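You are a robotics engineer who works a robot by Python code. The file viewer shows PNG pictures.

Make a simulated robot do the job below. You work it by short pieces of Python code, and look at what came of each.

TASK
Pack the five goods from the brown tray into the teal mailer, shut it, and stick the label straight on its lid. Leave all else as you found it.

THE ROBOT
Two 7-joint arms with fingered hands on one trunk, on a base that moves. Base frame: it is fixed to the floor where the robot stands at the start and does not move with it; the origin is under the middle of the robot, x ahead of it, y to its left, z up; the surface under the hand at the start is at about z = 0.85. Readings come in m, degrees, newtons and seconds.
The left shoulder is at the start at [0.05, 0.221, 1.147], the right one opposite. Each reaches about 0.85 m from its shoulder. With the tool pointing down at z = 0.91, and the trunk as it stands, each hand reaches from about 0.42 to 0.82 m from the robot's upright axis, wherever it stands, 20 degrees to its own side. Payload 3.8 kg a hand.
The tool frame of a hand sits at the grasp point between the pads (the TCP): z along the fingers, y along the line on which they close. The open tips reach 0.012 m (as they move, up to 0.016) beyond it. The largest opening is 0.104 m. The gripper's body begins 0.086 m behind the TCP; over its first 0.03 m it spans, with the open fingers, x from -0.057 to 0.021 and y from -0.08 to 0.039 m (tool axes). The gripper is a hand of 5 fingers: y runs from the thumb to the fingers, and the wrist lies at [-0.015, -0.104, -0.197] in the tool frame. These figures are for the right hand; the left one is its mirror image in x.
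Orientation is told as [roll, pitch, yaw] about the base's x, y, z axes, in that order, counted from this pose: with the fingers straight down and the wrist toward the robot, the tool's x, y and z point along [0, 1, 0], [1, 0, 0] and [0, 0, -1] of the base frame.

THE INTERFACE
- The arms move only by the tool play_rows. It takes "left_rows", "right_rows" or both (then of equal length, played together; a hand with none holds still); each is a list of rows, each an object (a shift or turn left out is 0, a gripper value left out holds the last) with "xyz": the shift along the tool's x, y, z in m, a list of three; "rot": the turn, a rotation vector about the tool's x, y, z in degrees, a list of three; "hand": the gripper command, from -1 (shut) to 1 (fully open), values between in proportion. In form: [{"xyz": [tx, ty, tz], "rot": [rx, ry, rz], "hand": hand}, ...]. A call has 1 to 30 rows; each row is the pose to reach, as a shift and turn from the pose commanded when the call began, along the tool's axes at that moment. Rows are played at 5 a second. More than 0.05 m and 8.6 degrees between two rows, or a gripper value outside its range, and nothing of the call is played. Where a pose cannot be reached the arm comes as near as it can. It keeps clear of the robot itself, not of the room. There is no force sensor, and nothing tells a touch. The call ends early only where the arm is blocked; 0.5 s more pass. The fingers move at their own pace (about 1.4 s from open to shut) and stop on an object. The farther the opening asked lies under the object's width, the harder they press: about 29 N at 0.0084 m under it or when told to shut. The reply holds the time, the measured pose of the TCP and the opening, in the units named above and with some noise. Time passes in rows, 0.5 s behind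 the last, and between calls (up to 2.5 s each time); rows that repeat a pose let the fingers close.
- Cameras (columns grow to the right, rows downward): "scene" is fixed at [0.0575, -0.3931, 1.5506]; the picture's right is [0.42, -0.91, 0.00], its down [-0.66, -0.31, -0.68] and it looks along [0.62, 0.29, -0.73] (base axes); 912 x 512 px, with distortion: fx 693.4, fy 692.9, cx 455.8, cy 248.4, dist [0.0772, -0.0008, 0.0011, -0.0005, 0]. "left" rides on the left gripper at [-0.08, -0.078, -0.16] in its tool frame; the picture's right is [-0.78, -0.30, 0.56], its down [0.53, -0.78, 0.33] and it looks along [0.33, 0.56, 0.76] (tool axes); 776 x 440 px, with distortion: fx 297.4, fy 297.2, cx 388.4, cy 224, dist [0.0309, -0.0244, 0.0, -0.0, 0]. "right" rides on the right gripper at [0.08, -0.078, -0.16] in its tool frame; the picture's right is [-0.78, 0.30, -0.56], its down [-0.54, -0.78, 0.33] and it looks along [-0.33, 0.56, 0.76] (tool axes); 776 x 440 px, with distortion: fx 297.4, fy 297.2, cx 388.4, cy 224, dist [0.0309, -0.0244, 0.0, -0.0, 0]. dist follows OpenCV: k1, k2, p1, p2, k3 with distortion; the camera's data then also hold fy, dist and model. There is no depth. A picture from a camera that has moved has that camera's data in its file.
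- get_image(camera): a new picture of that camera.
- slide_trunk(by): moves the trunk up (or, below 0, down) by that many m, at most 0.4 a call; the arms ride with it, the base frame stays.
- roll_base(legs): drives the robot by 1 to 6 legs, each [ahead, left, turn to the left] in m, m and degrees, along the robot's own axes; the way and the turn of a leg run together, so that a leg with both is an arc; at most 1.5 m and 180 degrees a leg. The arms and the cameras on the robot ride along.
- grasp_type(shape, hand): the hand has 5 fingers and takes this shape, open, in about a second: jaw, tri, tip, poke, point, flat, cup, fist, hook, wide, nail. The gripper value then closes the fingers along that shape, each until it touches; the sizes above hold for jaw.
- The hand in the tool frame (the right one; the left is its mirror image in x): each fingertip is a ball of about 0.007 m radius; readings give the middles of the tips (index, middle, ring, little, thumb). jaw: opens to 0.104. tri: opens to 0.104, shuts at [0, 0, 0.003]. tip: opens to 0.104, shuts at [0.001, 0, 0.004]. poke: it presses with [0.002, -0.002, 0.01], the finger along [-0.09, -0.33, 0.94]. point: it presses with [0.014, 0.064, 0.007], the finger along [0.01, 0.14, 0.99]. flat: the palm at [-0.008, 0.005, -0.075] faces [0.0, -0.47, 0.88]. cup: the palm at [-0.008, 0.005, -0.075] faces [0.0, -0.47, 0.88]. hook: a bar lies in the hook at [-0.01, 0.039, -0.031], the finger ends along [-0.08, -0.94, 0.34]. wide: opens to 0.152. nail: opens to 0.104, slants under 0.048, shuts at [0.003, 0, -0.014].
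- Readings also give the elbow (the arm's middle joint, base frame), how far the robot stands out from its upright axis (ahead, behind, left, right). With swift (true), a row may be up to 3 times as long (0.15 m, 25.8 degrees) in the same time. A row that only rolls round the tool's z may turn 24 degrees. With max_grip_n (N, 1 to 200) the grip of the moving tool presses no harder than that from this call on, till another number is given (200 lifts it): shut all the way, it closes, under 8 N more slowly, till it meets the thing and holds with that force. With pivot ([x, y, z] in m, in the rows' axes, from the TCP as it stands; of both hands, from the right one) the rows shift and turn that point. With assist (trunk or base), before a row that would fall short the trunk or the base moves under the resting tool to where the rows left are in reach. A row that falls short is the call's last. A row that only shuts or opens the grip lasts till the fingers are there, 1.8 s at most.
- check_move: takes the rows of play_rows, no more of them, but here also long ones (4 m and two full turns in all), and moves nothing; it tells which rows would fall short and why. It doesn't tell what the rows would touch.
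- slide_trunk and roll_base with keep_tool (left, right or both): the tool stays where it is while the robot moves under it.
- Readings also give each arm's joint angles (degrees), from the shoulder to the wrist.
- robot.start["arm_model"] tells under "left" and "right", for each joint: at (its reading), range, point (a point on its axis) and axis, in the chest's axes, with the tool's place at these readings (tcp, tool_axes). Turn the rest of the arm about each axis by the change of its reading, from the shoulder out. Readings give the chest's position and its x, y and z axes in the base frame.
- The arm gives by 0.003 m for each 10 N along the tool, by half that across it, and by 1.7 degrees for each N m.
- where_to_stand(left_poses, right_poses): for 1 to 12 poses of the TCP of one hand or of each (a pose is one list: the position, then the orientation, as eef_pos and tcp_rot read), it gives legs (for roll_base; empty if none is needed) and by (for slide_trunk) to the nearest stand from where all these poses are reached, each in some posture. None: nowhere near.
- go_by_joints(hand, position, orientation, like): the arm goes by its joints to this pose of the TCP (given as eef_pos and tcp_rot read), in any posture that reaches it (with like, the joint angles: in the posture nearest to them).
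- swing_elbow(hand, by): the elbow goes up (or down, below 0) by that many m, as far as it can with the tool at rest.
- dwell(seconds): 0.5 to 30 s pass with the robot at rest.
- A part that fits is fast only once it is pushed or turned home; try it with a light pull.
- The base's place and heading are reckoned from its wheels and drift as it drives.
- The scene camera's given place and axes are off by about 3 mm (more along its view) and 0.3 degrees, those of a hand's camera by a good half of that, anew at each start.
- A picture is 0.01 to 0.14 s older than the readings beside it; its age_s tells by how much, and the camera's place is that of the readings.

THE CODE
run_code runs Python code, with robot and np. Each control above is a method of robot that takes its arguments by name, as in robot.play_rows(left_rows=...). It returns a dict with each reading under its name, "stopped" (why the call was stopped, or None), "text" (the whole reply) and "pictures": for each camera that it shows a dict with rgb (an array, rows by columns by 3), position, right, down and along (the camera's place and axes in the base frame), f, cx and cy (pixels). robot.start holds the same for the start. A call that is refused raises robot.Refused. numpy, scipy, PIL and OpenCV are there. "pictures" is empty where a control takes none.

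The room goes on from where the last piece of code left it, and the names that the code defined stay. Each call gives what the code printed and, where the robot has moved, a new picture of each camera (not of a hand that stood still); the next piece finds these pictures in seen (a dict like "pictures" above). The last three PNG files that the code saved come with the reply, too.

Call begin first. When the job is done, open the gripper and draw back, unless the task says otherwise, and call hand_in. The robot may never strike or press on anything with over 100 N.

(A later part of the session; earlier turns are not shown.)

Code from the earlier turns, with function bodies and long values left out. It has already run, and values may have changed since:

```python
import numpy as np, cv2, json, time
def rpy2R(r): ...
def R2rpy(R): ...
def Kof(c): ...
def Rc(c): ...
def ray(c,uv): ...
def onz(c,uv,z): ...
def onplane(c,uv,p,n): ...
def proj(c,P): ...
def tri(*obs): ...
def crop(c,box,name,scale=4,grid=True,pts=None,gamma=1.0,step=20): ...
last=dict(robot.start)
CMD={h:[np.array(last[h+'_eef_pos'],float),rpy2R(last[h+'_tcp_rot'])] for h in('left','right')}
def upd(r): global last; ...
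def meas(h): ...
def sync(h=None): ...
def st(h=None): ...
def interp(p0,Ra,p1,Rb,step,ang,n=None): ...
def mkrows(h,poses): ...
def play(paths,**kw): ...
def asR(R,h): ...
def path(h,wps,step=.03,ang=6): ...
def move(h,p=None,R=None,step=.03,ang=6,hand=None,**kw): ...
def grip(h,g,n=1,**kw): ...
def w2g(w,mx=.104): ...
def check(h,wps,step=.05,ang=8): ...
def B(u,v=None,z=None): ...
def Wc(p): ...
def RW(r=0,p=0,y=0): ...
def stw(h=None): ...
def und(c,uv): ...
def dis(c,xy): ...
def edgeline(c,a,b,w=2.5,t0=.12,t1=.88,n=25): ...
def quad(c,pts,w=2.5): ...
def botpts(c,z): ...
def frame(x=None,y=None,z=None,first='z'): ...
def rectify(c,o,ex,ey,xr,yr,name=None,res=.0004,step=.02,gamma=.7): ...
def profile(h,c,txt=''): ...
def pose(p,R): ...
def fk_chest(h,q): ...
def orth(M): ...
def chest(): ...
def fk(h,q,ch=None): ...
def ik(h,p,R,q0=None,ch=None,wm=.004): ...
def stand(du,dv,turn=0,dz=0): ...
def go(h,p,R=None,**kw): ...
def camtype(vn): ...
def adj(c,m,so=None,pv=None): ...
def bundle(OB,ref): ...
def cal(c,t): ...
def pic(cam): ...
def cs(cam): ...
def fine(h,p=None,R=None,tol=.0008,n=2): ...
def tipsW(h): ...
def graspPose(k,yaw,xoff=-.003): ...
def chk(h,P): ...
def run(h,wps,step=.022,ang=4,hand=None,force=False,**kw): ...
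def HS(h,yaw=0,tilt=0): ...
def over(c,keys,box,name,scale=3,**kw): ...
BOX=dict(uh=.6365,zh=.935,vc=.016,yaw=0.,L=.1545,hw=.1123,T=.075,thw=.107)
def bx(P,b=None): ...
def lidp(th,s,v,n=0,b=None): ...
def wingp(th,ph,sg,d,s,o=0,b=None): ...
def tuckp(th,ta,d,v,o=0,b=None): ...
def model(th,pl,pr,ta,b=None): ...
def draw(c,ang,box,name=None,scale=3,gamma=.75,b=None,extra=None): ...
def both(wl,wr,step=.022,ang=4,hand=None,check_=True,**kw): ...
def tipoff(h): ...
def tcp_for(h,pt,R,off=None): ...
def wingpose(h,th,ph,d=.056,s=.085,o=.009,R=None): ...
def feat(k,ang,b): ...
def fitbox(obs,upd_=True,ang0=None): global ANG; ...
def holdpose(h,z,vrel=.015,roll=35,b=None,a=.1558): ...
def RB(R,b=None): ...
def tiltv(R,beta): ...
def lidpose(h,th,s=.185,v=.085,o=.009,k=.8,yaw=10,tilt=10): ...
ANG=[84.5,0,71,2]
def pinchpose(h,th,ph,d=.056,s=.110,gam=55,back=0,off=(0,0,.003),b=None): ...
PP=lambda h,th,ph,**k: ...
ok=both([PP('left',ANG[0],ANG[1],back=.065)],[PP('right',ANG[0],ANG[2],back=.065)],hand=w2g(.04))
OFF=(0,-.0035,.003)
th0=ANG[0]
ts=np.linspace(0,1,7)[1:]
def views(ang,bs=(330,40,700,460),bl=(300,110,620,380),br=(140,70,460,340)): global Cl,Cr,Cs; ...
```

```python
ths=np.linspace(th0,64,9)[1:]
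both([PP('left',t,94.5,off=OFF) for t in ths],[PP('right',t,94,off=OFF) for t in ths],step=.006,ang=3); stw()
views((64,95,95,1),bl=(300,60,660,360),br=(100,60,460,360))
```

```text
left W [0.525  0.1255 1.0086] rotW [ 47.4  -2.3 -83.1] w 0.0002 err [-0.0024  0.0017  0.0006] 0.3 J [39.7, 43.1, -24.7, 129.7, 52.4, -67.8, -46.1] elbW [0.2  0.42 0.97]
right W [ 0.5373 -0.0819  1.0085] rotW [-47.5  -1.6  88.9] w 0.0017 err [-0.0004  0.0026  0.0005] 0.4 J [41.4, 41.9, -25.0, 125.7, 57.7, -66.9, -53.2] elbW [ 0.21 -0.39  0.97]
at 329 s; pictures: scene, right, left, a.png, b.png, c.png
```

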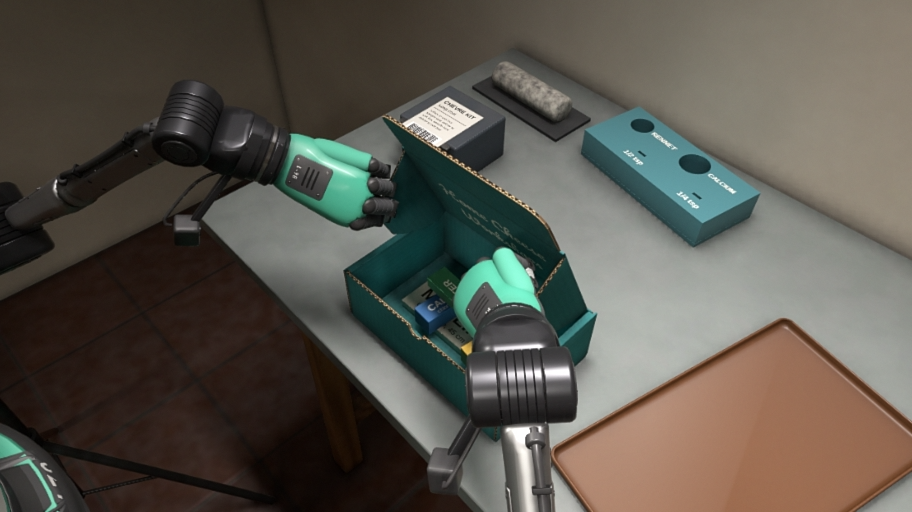

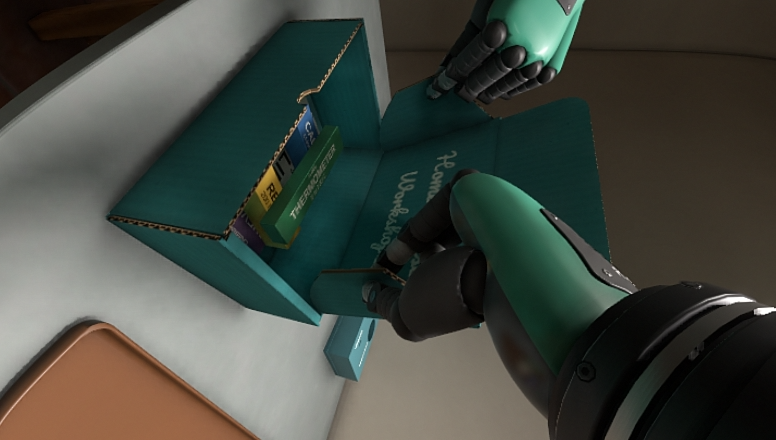

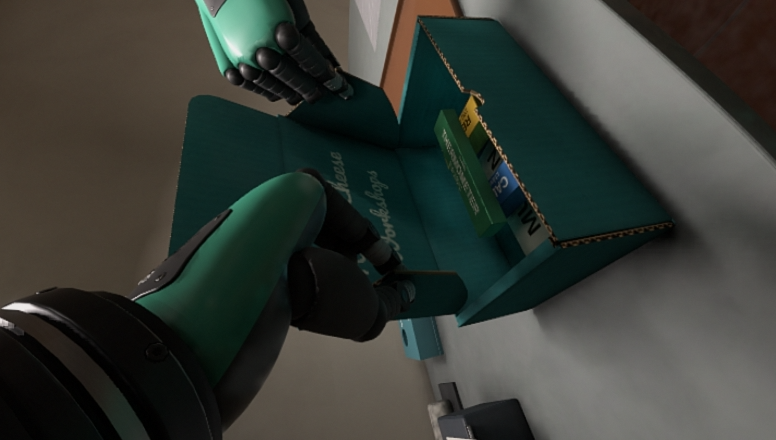

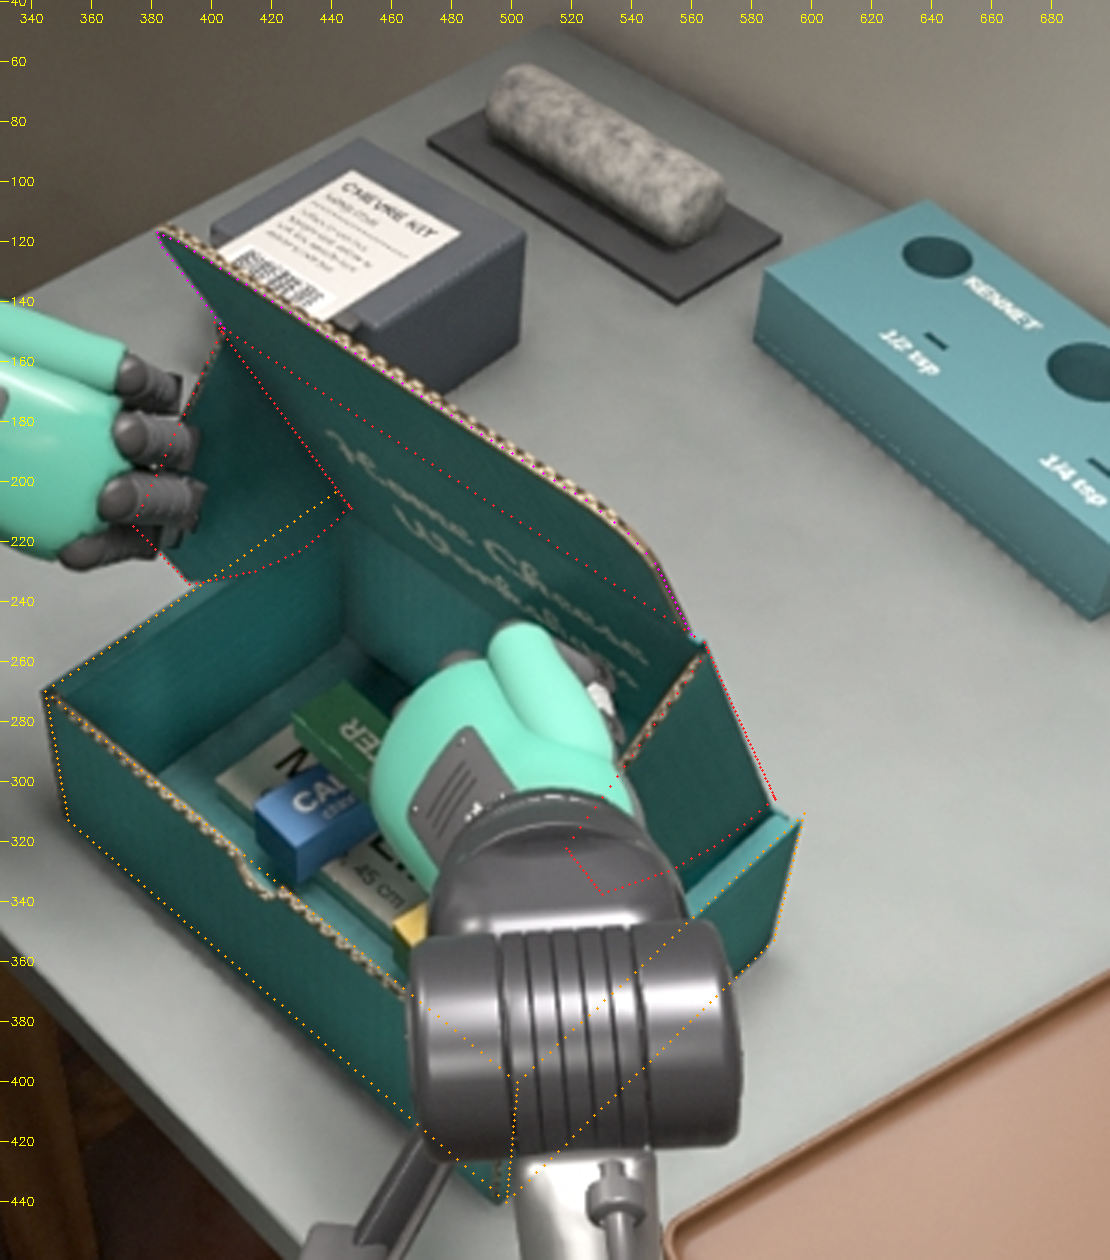

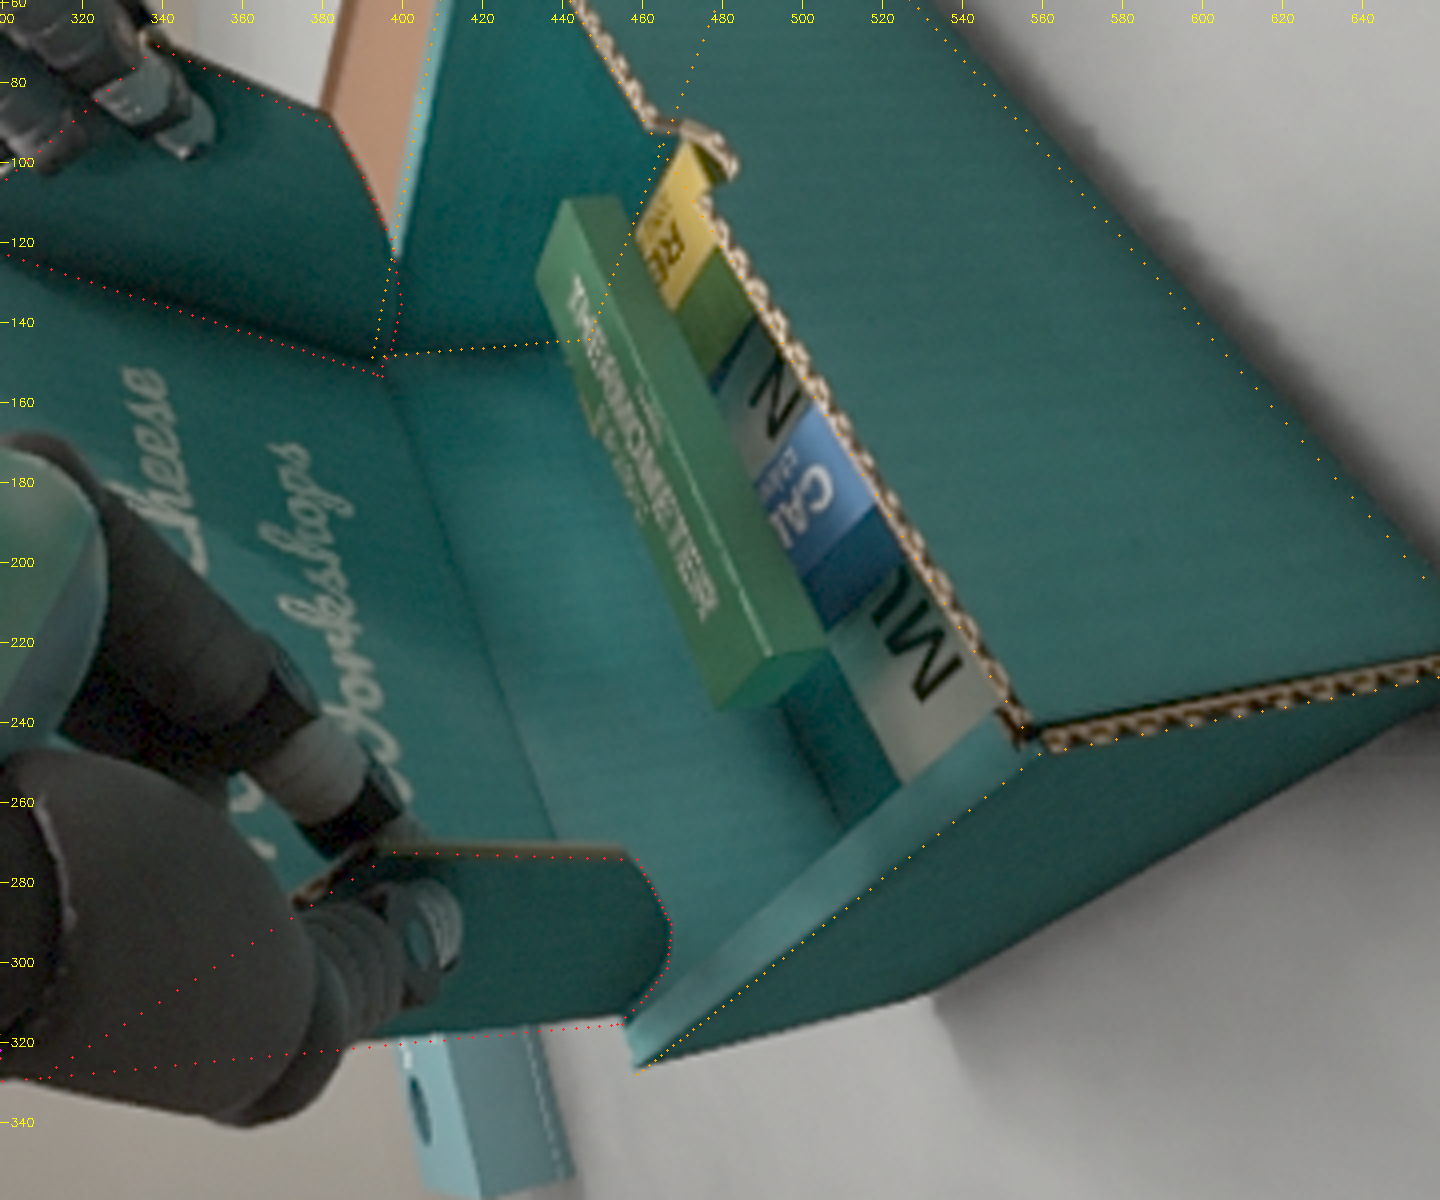

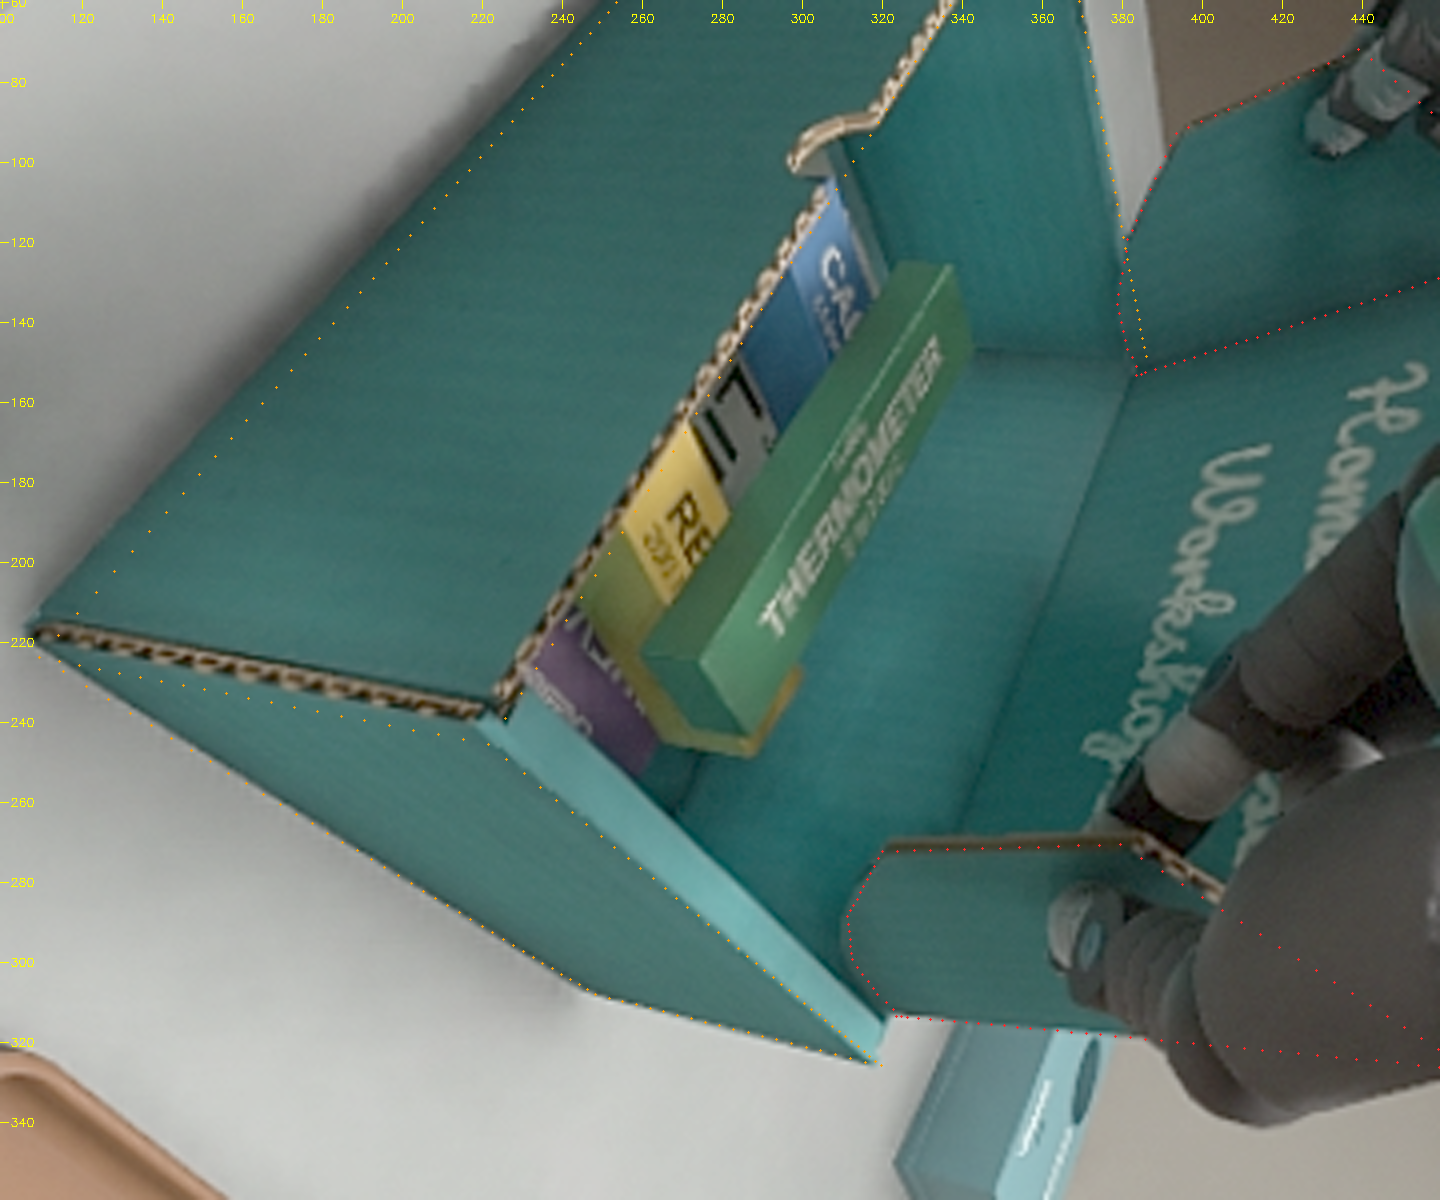

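```python
ths=np.linspace(64,41,11)[1:]
print(both([PP('left',t,93.5,off=OFF) for t in ths],[PP('right',t,93,off=OFF) for t in ths],step=.006,ang=3)); stw()
views((41,94,94,1),bl=(300,60,660,360),br=(100,60,460,360))
```

```text
True
left W [0.5061 0.1264 0.965 ] rotW [ 64.   -2.7 -84.6] w 0.0002 err [-0.001   0.0025  0.0029] 0.3 J [16.4, 48.4, -22.8, 137.9, 30.9, -44.1, -49.9] elbW [0.12 0.45 0.95]
right W [ 0.5176 -0.084   0.9636] rotW [-64.2  -2.4  90.8] w 0.0022 err [0.0001 0.0026 0.0015] 0.3 J [18.4, 47.7, -22.0, 134.2, 41.9, -42.1, -60.6] elbW [ 0.13 -0.42  0.95]
at 332 s; pictures: scene, right, left, a.png, b.png, c.png
```

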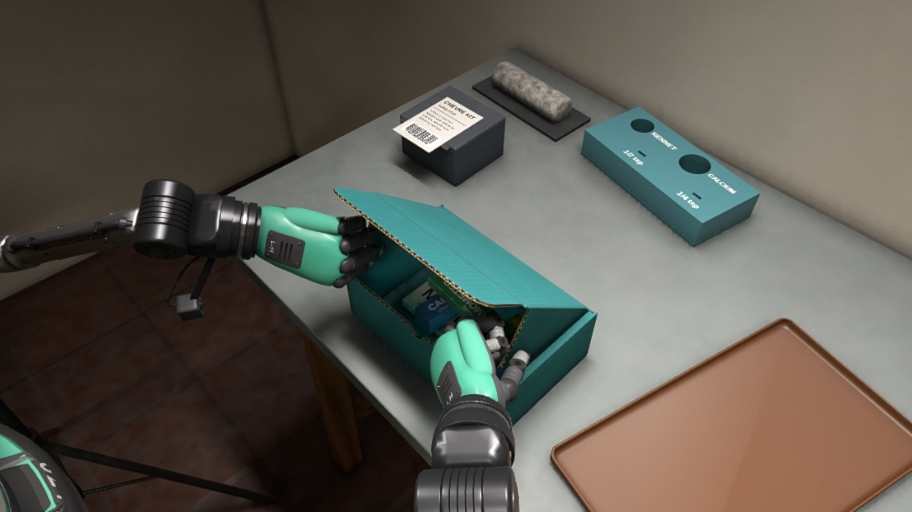

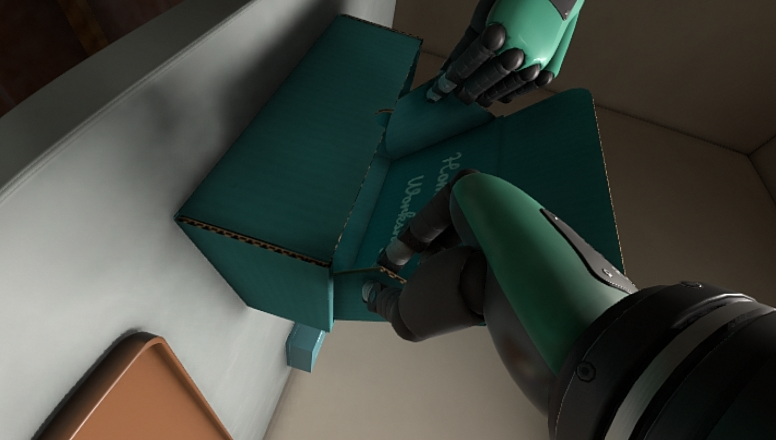

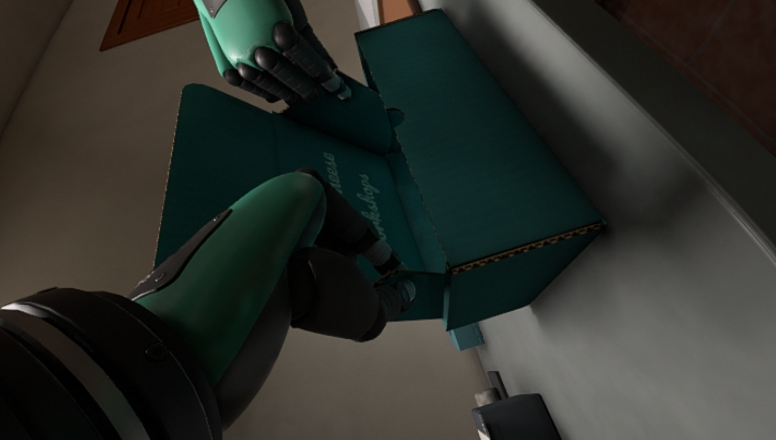

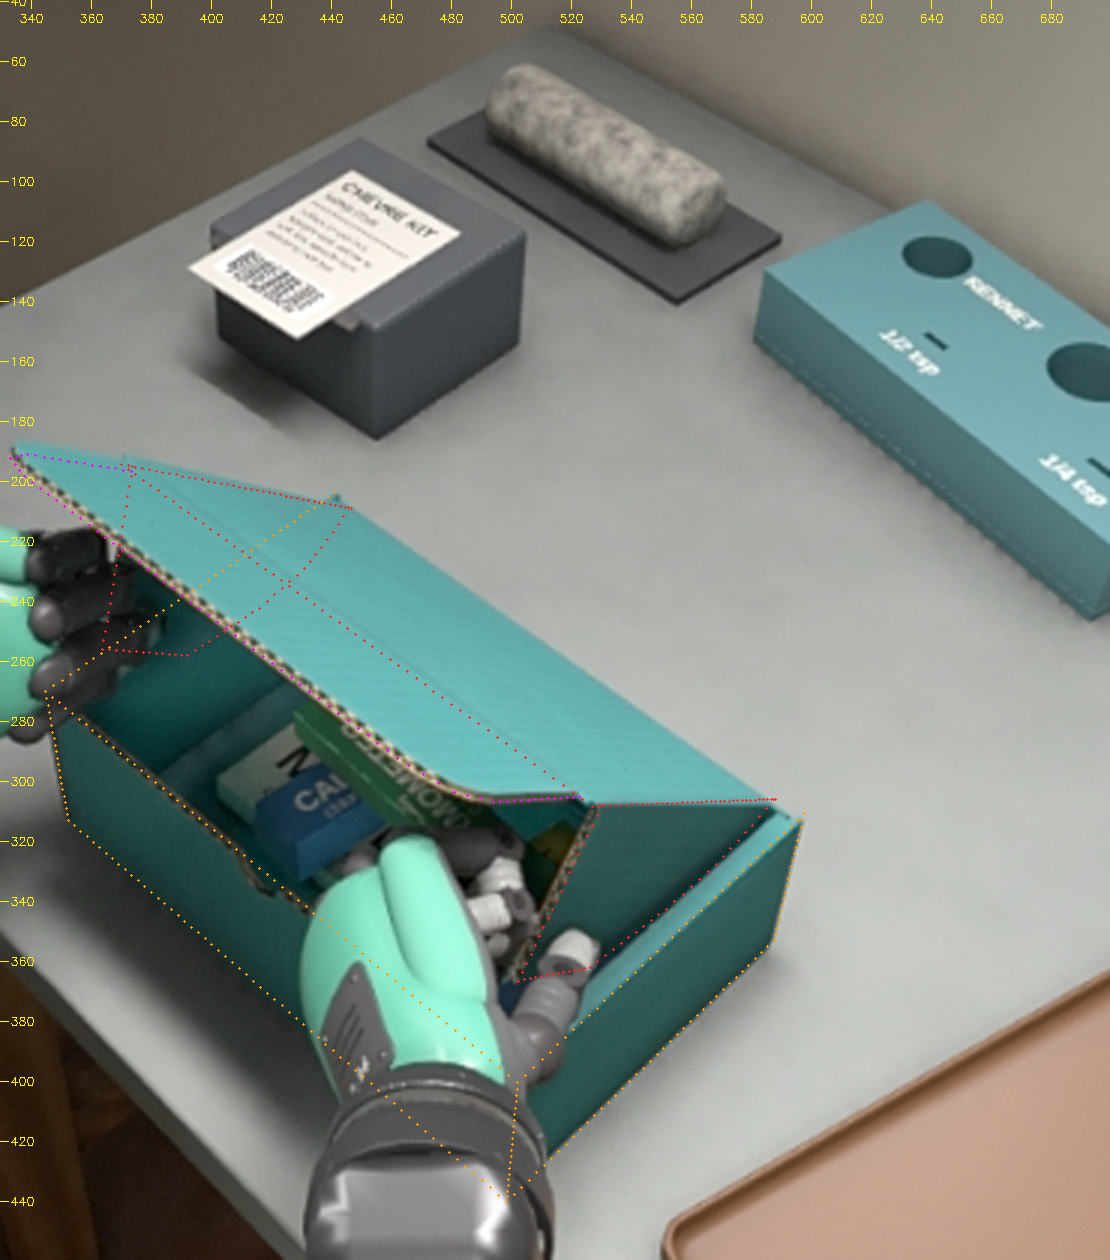

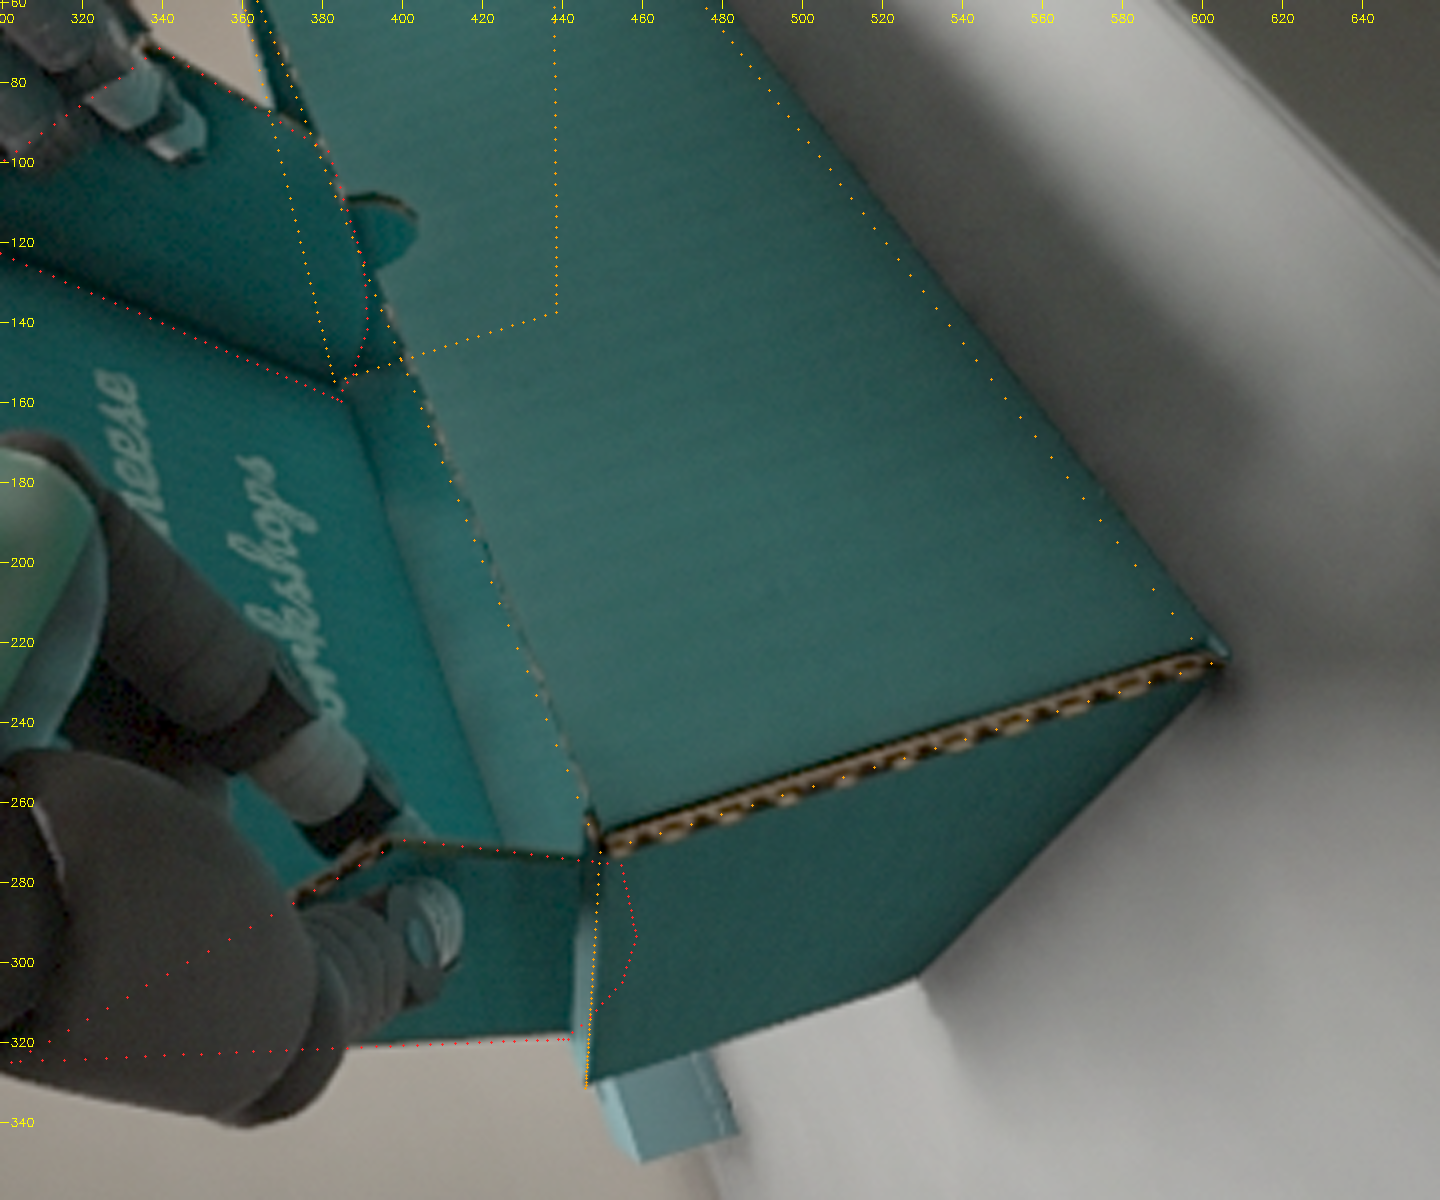

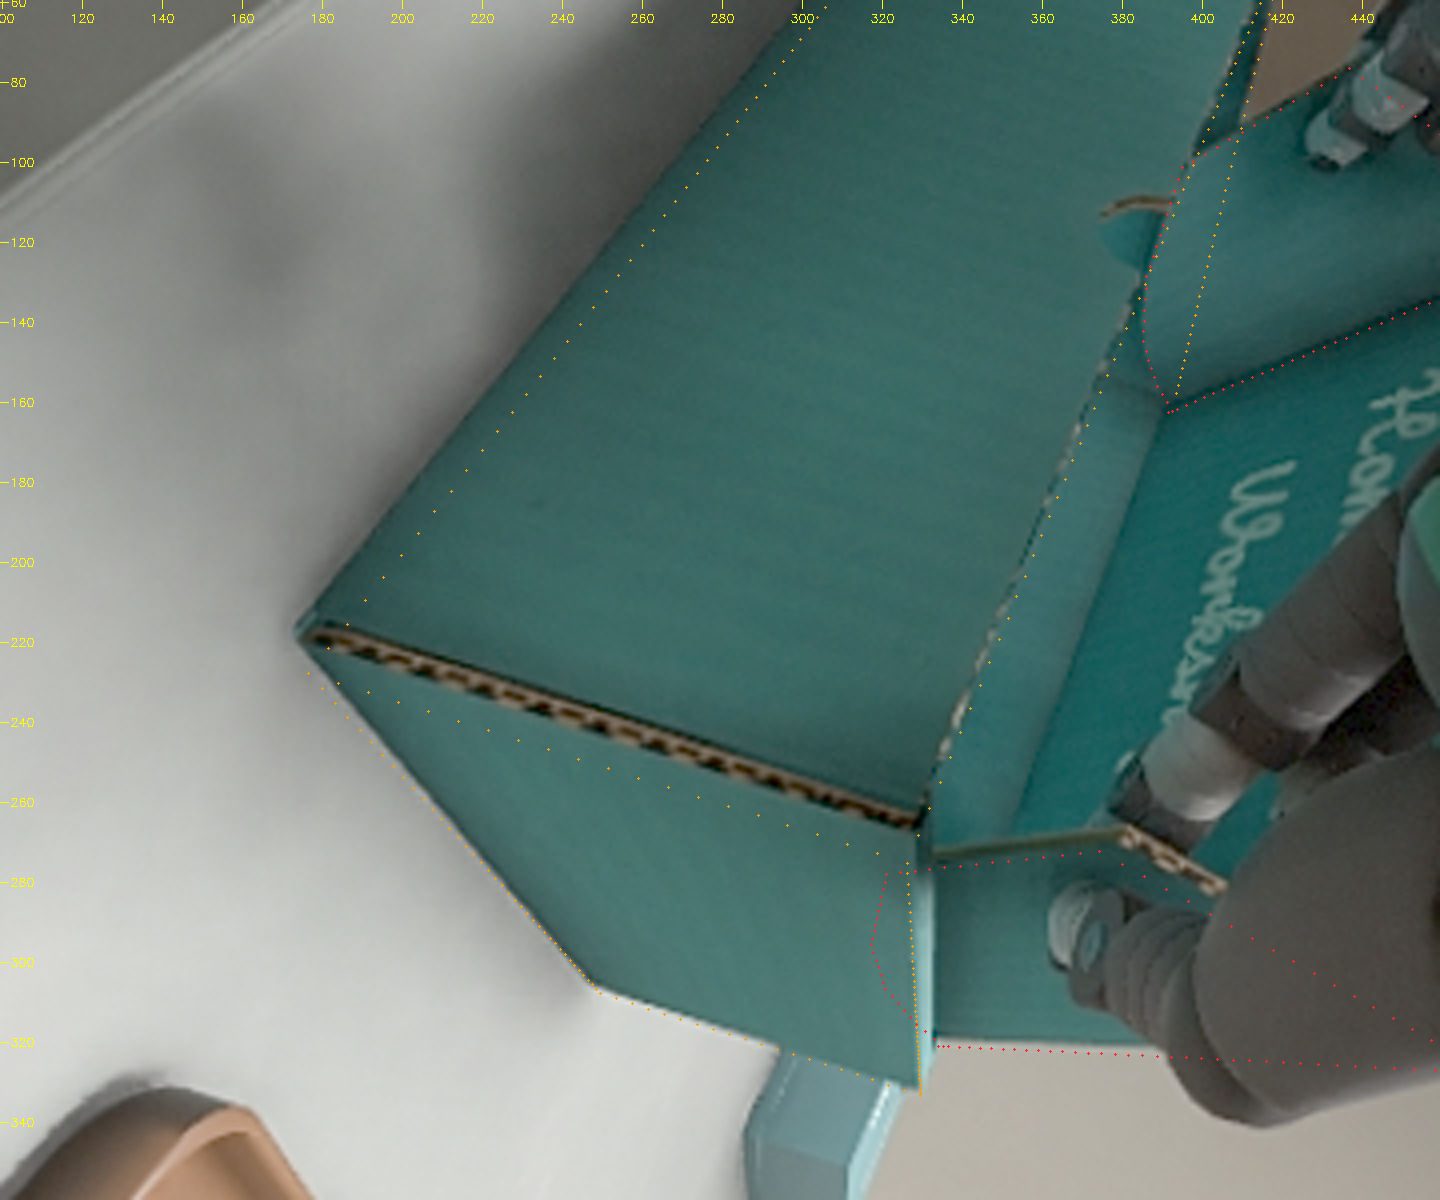

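```python
both([PP('left',41,91.5,off=OFF)],[PP('right',41,90,off=OFF)],step=.002,ang=1)
grip('right',w2g(.026),n=2,max_grip_n=14)
p,R=PP('right',41,90,off=OFF,back=.045); 
ok=run('right',[(p,R)],step=.01) and run('right',[(p+[0,-.07,.005],R),(p+[.01,-.13,.05],RW(-30,0,85)),((.52,-.22,1.12),RW(0,0,75))],step=.02); stw()
if ok: upd(robot.grasp_type(shape='jaw',hand='right')); grip('right',-.92); print(last['right_fingertips'])
Cs=pic('scene'); draw(Cs,(41,91,90,1),(300,150,640,460),'a.png',4)
```

```text
left W [0.506  0.1278 0.9644] rotW [ 64.   -1.4 -85.9] w 0.0002 err [-0.0009  0.0019  0.0024] 0.4 J [17.4, 50.0, -23.2, 137.6, 33.2, -43.9, -51.4] elbW [0.11 0.45 0.96]
right W [ 0.5189 -0.2164  1.119 ] rotW [-0.3  0.2 74.6] w 0.0277 err [-0.0011  0.0036 -0.001 ] 0.5 J [-24.5, 129.3, 38.2, 88.0, 153.0, -68.5, -58.8] elbW [ 0.19 -0.42  1.3 ]
[[0.0061, 0.0078, 0.0042], [-0.0105, 0.0074, 0.0046], [-0.0268, 0.0095, -0.0006], [-0.043, 0.0122, -0.0124], [0.0004, -0.0085, 0.0022]]
at 344 s; pictures: scene, right, a.png
```

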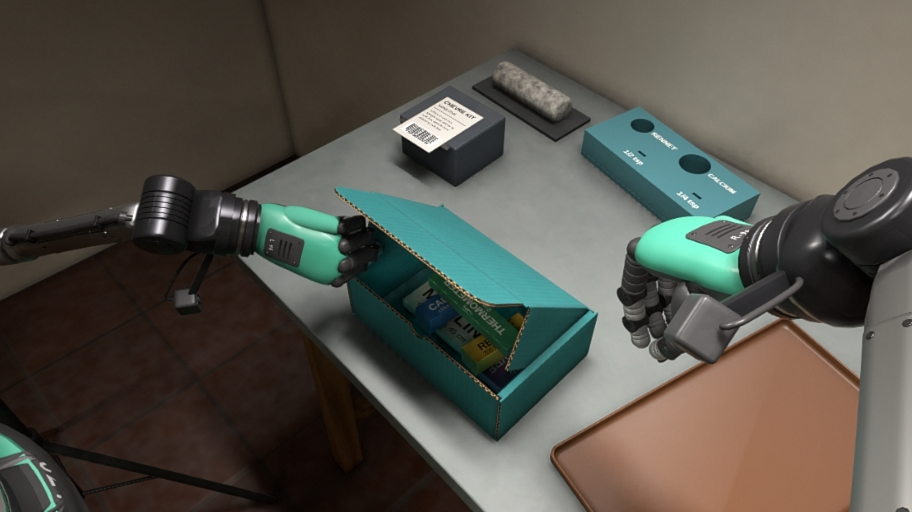

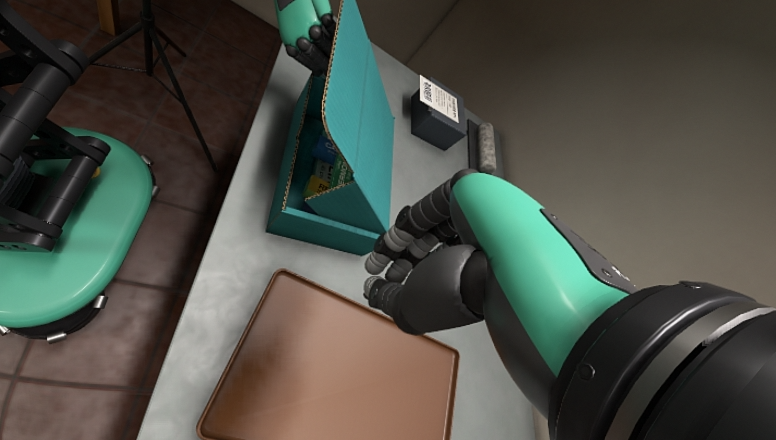

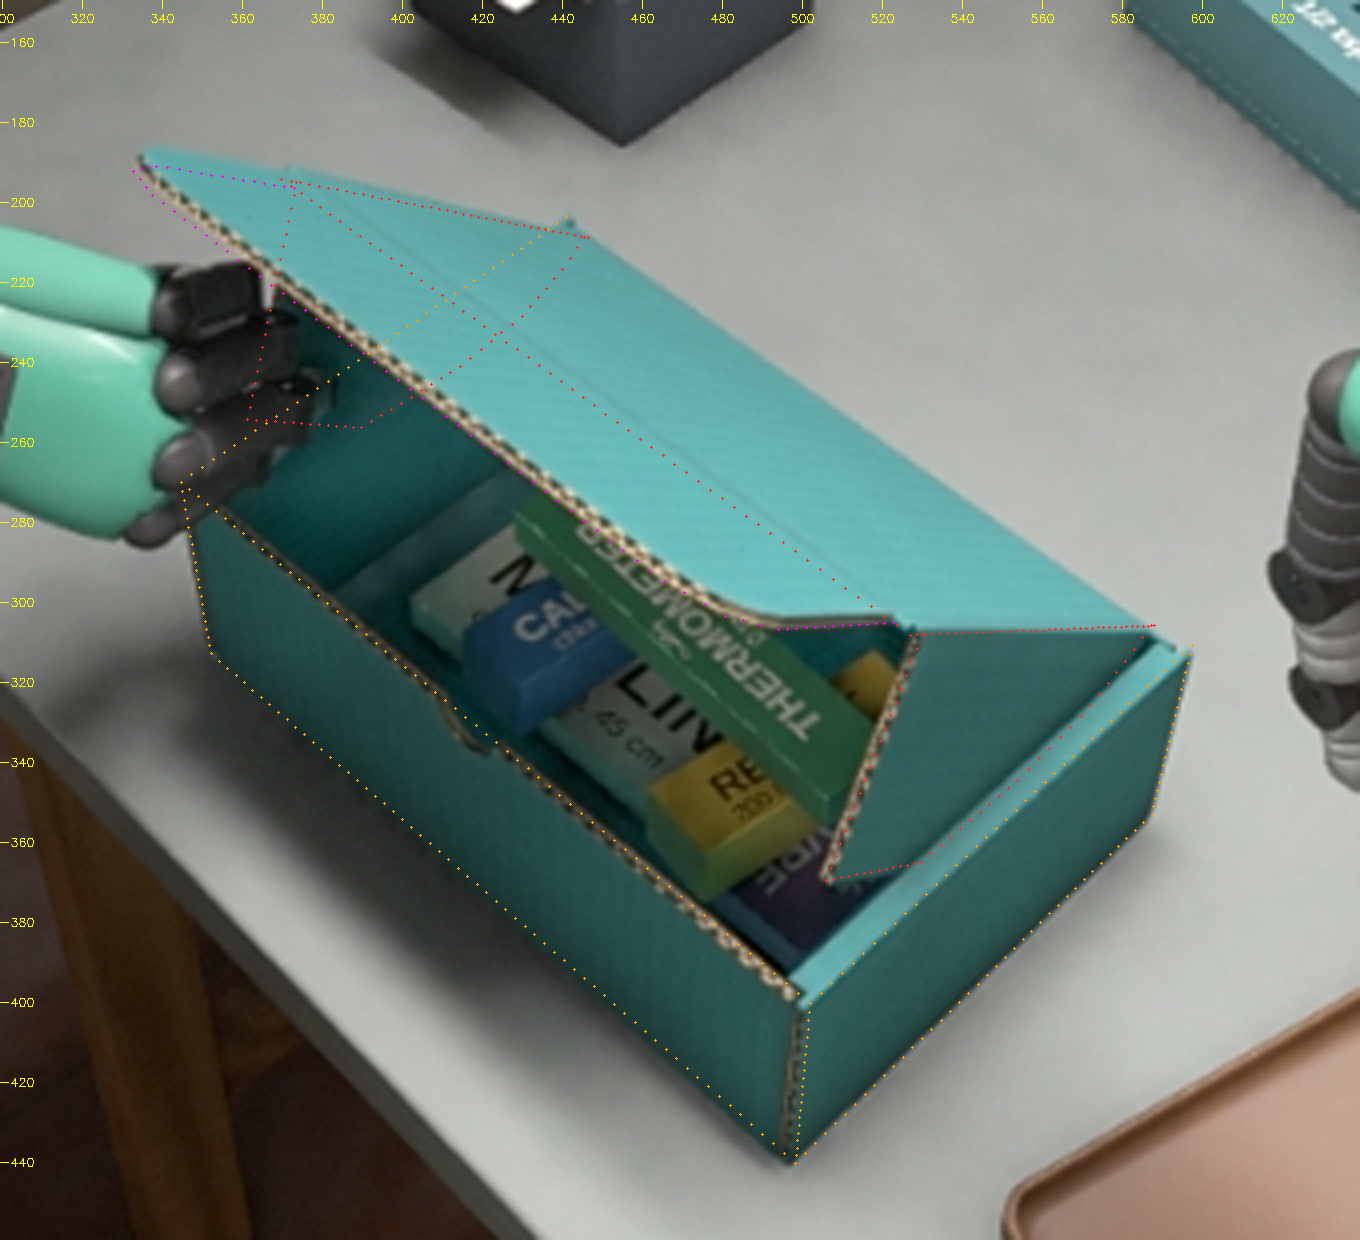

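```python
r=upd(robot.swing_elbow(hand='right',by=-.2)); sync('right'); stw('right')
Rp=RW(0,0,78)
def presspose(th,s=.125,v=-.015,gap=0,R=None,h='right'):
    R=Rp if R is None else R
    return (tcp_for(h,lidp(th,s,v,-(.010+gap)),R,off=np.array(last[h+'_fingertips'][0])),R)
p,R=presspose(42,gap=.006)
ok=run('right',[((p[0]+.02,-.13,1.11),R),(p+[.01,0,.05],R),(p,R)],step=.02); stw('right'); print(tipsW('right'))
if ok:
    go('left',*PP('left',41,90,off=OFF),step=.002); grip('left',w2g(.026),n=2)
    p,R=PP('left',41,90,off=OFF,back=.04)
    ok=run('left',[(p,R)],step=.01) and run('left',[(p+[0,.07,.005],R),(p+[.0,.12,.04],RW(50,0,-85))],step=.02); stw('left')
Cs=pic('scene'); draw(Cs,(43,90,90,1),(300,150,640,460),'a.png',4)
```

```text
right W [ 0.5184 -0.2163  1.1189] rotW [-0.4  0.2 74.6] w 0.0036 err [0. 0. 0.] 0.0 J [-64.2, 119.0, 94.3, 88.1, 123.6, -82.8, -42.3] elbW [ 0.23 -0.45  1.2 ]
CHECK: right hand would fall short: row 13, 14 (row 13: joint 1, 2 at its end (1 is at the shoulder); short by 0.02 m and 0.0 degrees; another posture of the arm reaches the last pose; with assist the robot looks for a place from which the rows are in reach)
right W [ 0.5184 -0.2163  1.1189] rotW [-0.4  0.2 74.6] w 0.0036 err [0. 0. 0.] 0.0 J [-64.2, 119.0, 94.3, 88.1, 123.6, -82.8, -42.3] elbW [ 0.23 -0.45  1.2 ]
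[[ 0.5155 -0.2057  1.1146]
 [ 0.5313 -0.2107  1.1151]
 [ 0.5467 -0.2142  1.1197]
 [ 0.563  -0.2159  1.1316]
 [ 0.5164 -0.2256  1.1163]]
at 346 s; pictures: scene, a.png
```

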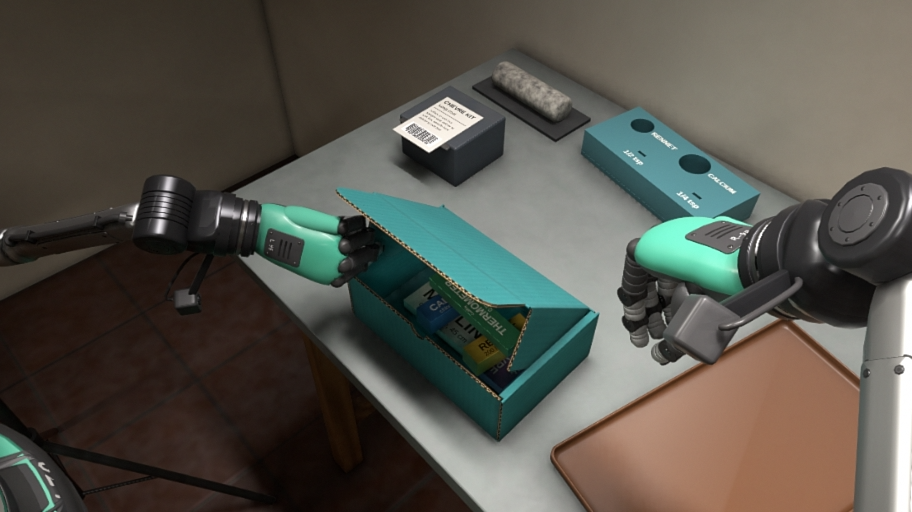

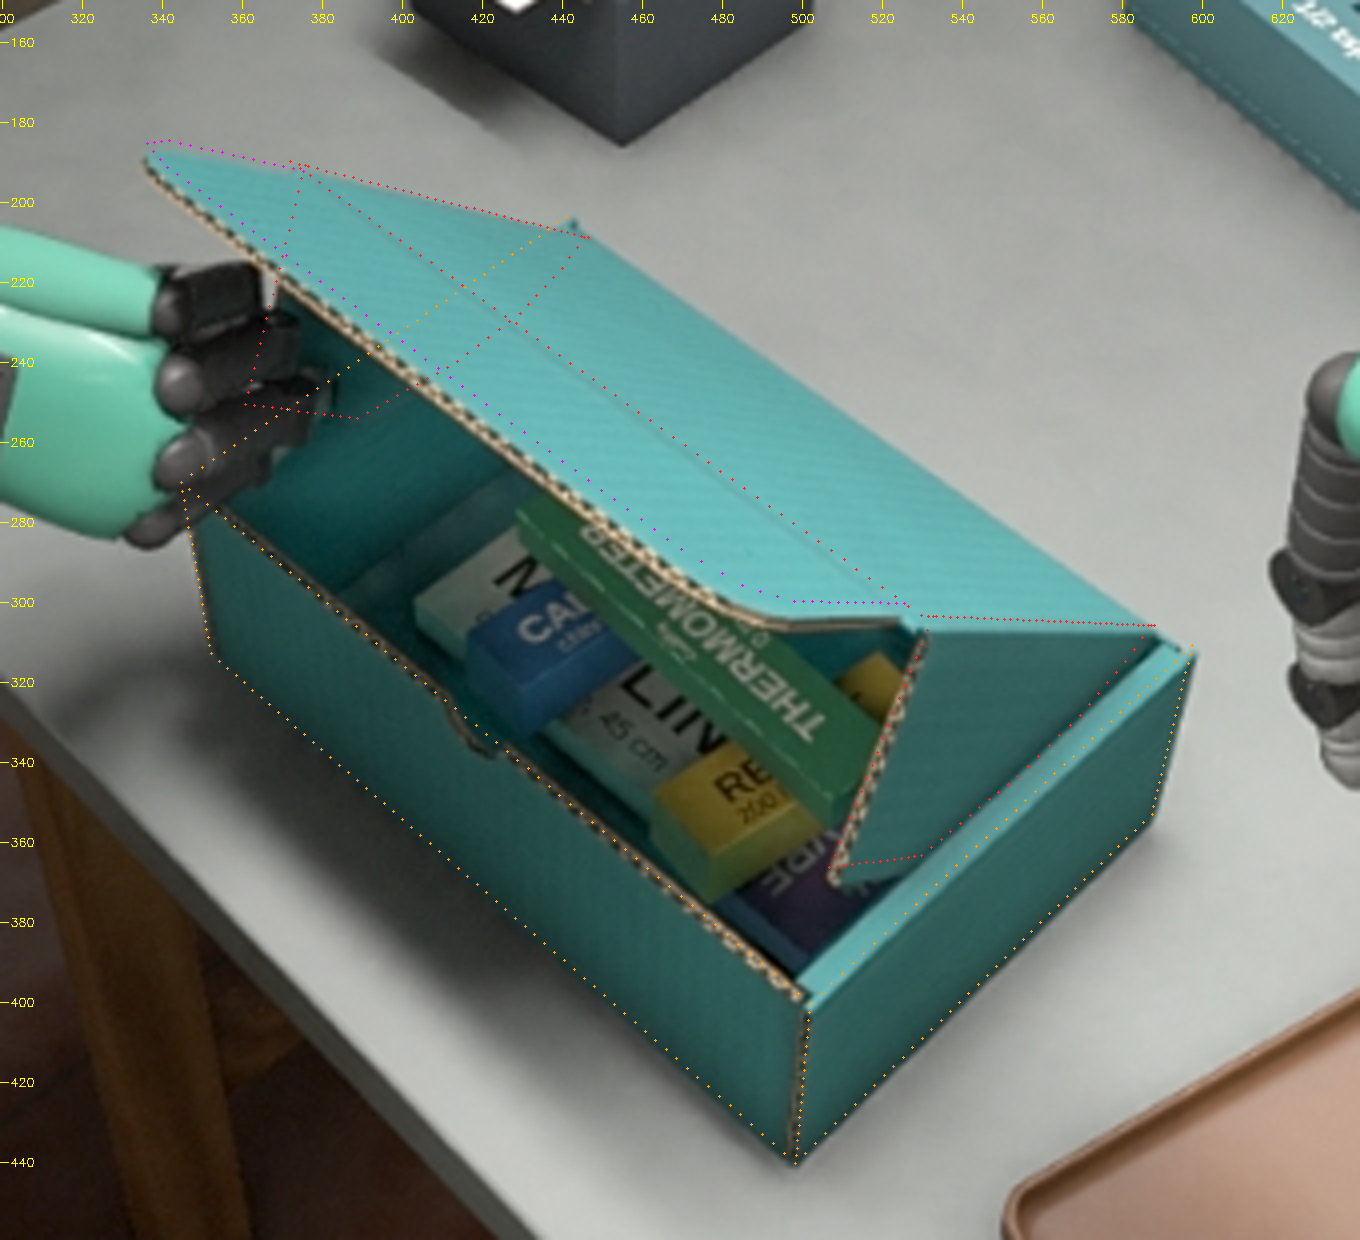

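```python
ok=run('right',[((.47,-.40,1.15),RW(0,0,45))]); stw('right')
def gojoints(h,p,R,like):
    R=RW(*R) if np.shape(R)==(3,) else R
    r=upd(robot.go_by_joints(hand=h,position=[float(x) for x in B(p)],orientation=[float(x) for x in R2rpy(R)],like=like)); print('stopped',r['stopped']); sync(h); stw(h)
if ok: gojoints('right',(.50,-.36,1.12),(0,0,45),[55,55,-10,105,85,-100,-10])
stw('left')
```

```text
right W [ 0.4713 -0.403   1.1495] rotW [ 0.3 -0.3 45.2] w 0.0036 err [ 0.0013 -0.003  -0.0005] 0.5 J [-44.8, 97.2, 81.7, 88.3, 116.4, -88.2, -32.9] elbW [ 0.12 -0.49  1.19]
stopped None
right W [ 0.4995 -0.3603  1.1212] rotW [ 0.   0.1 45.2] w 0.0036 err [0. 0. 0.] 0.0 J [67.9, 68.1, -21.0, 91.8, 96.2, -97.4, -24.2] elbW [ 0.18 -0.47  1.11]
left W [0.5062 0.1276 0.9644] rotW [ 64.   -1.4 -85.9] w 0.0002 err [-0.0007  0.0016  0.0024] 0.4 J [17.2, 49.6, -23.0, 137.5, 33.3, -44.0, -51.9] elbW [0.12 0.45 0.96]
at 352 s; pictures: scene, right
```

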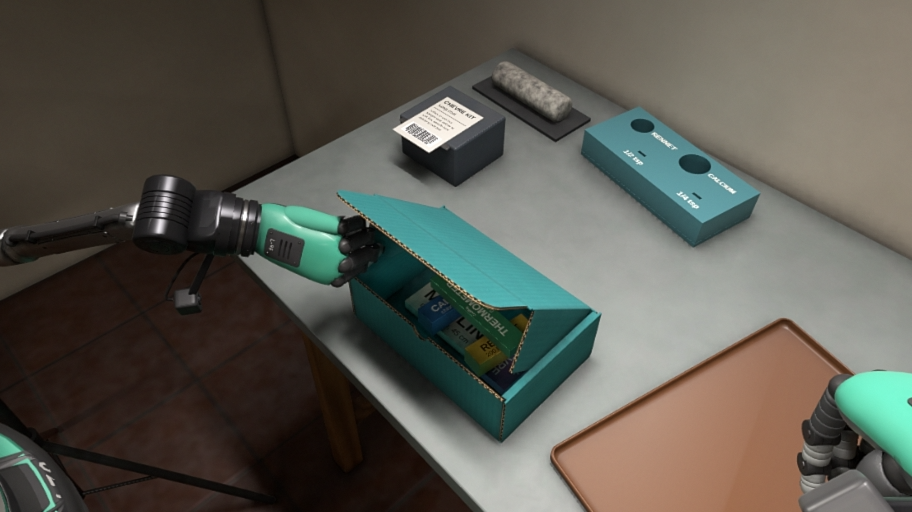

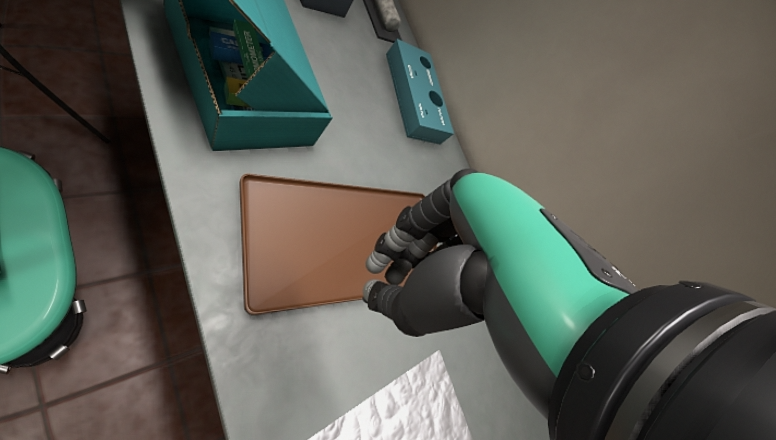

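```python
BOX.update(vc=.020)
p,R=presspose(42,gap=.006)
ok=run('right',[((p[0]+.02,-.15,1.11),R),(p+[.01,0,.05],R),(p,R)],step=.02); stw('right'); print(tipsW('right'))
if ok:
    p0=Wc(CMD['left'][0]); R=CMD['left'][1]; go('left',p0+[0,.001,0]); grip('left',w2g(.026),n=2)
    p=p0+[0,.001,0]-.04*Wc(R[:,2])
    ok=run('left',[(p,R)],step=.01) and run('left',[(p+[0,.07,.005],R),(p+[.01,.12,.03],RW(50,0,-85))],step=.02); stw('left')
Cs=pic('scene'); draw(Cs,(43,90,90,1),(300,150,640,460),'a.png',4)
```

```text
right W [ 0.5601 -0.0097  1.0331] rotW [-0.3 -0.3 78. ] w 0.0036 err [ 0.0024 -0.0003 -0.0016] 0.4 J [77.3, 22.6, -44.2, 82.8, 81.4, -89.5, -27.8] elbW [ 0.33 -0.3   1.07]
[[ 0.5566  0.0007  1.0289]
 [ 0.5727 -0.0033  1.0294]
 [ 0.5883 -0.006   1.0339]
 [ 0.6046 -0.0067  1.0458]
 [ 0.5587 -0.0191  1.0305]]
CHECK: left hand would fall short: row 4 (row 4: joint 4 at its end (1 is at the shoulder); short by 0.008 m and 0.0 degrees; the last pose is in reach with the trunk moved by 0.05 m; with assist the robot looks for a place from which the rows are in reach)
left W [0.5062 0.1292 0.9629] rotW [ 63.9  -1.5 -85.9] w 0.0271 err [-0.0007  0.0022  0.0009] 0.5 J [16.9, 49.8, -22.9, 137.4, 33.4, -43.8, -51.9] elbW [0.11 0.45 0.96]
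at 360 s; pictures: scene, right, left, a.png
```

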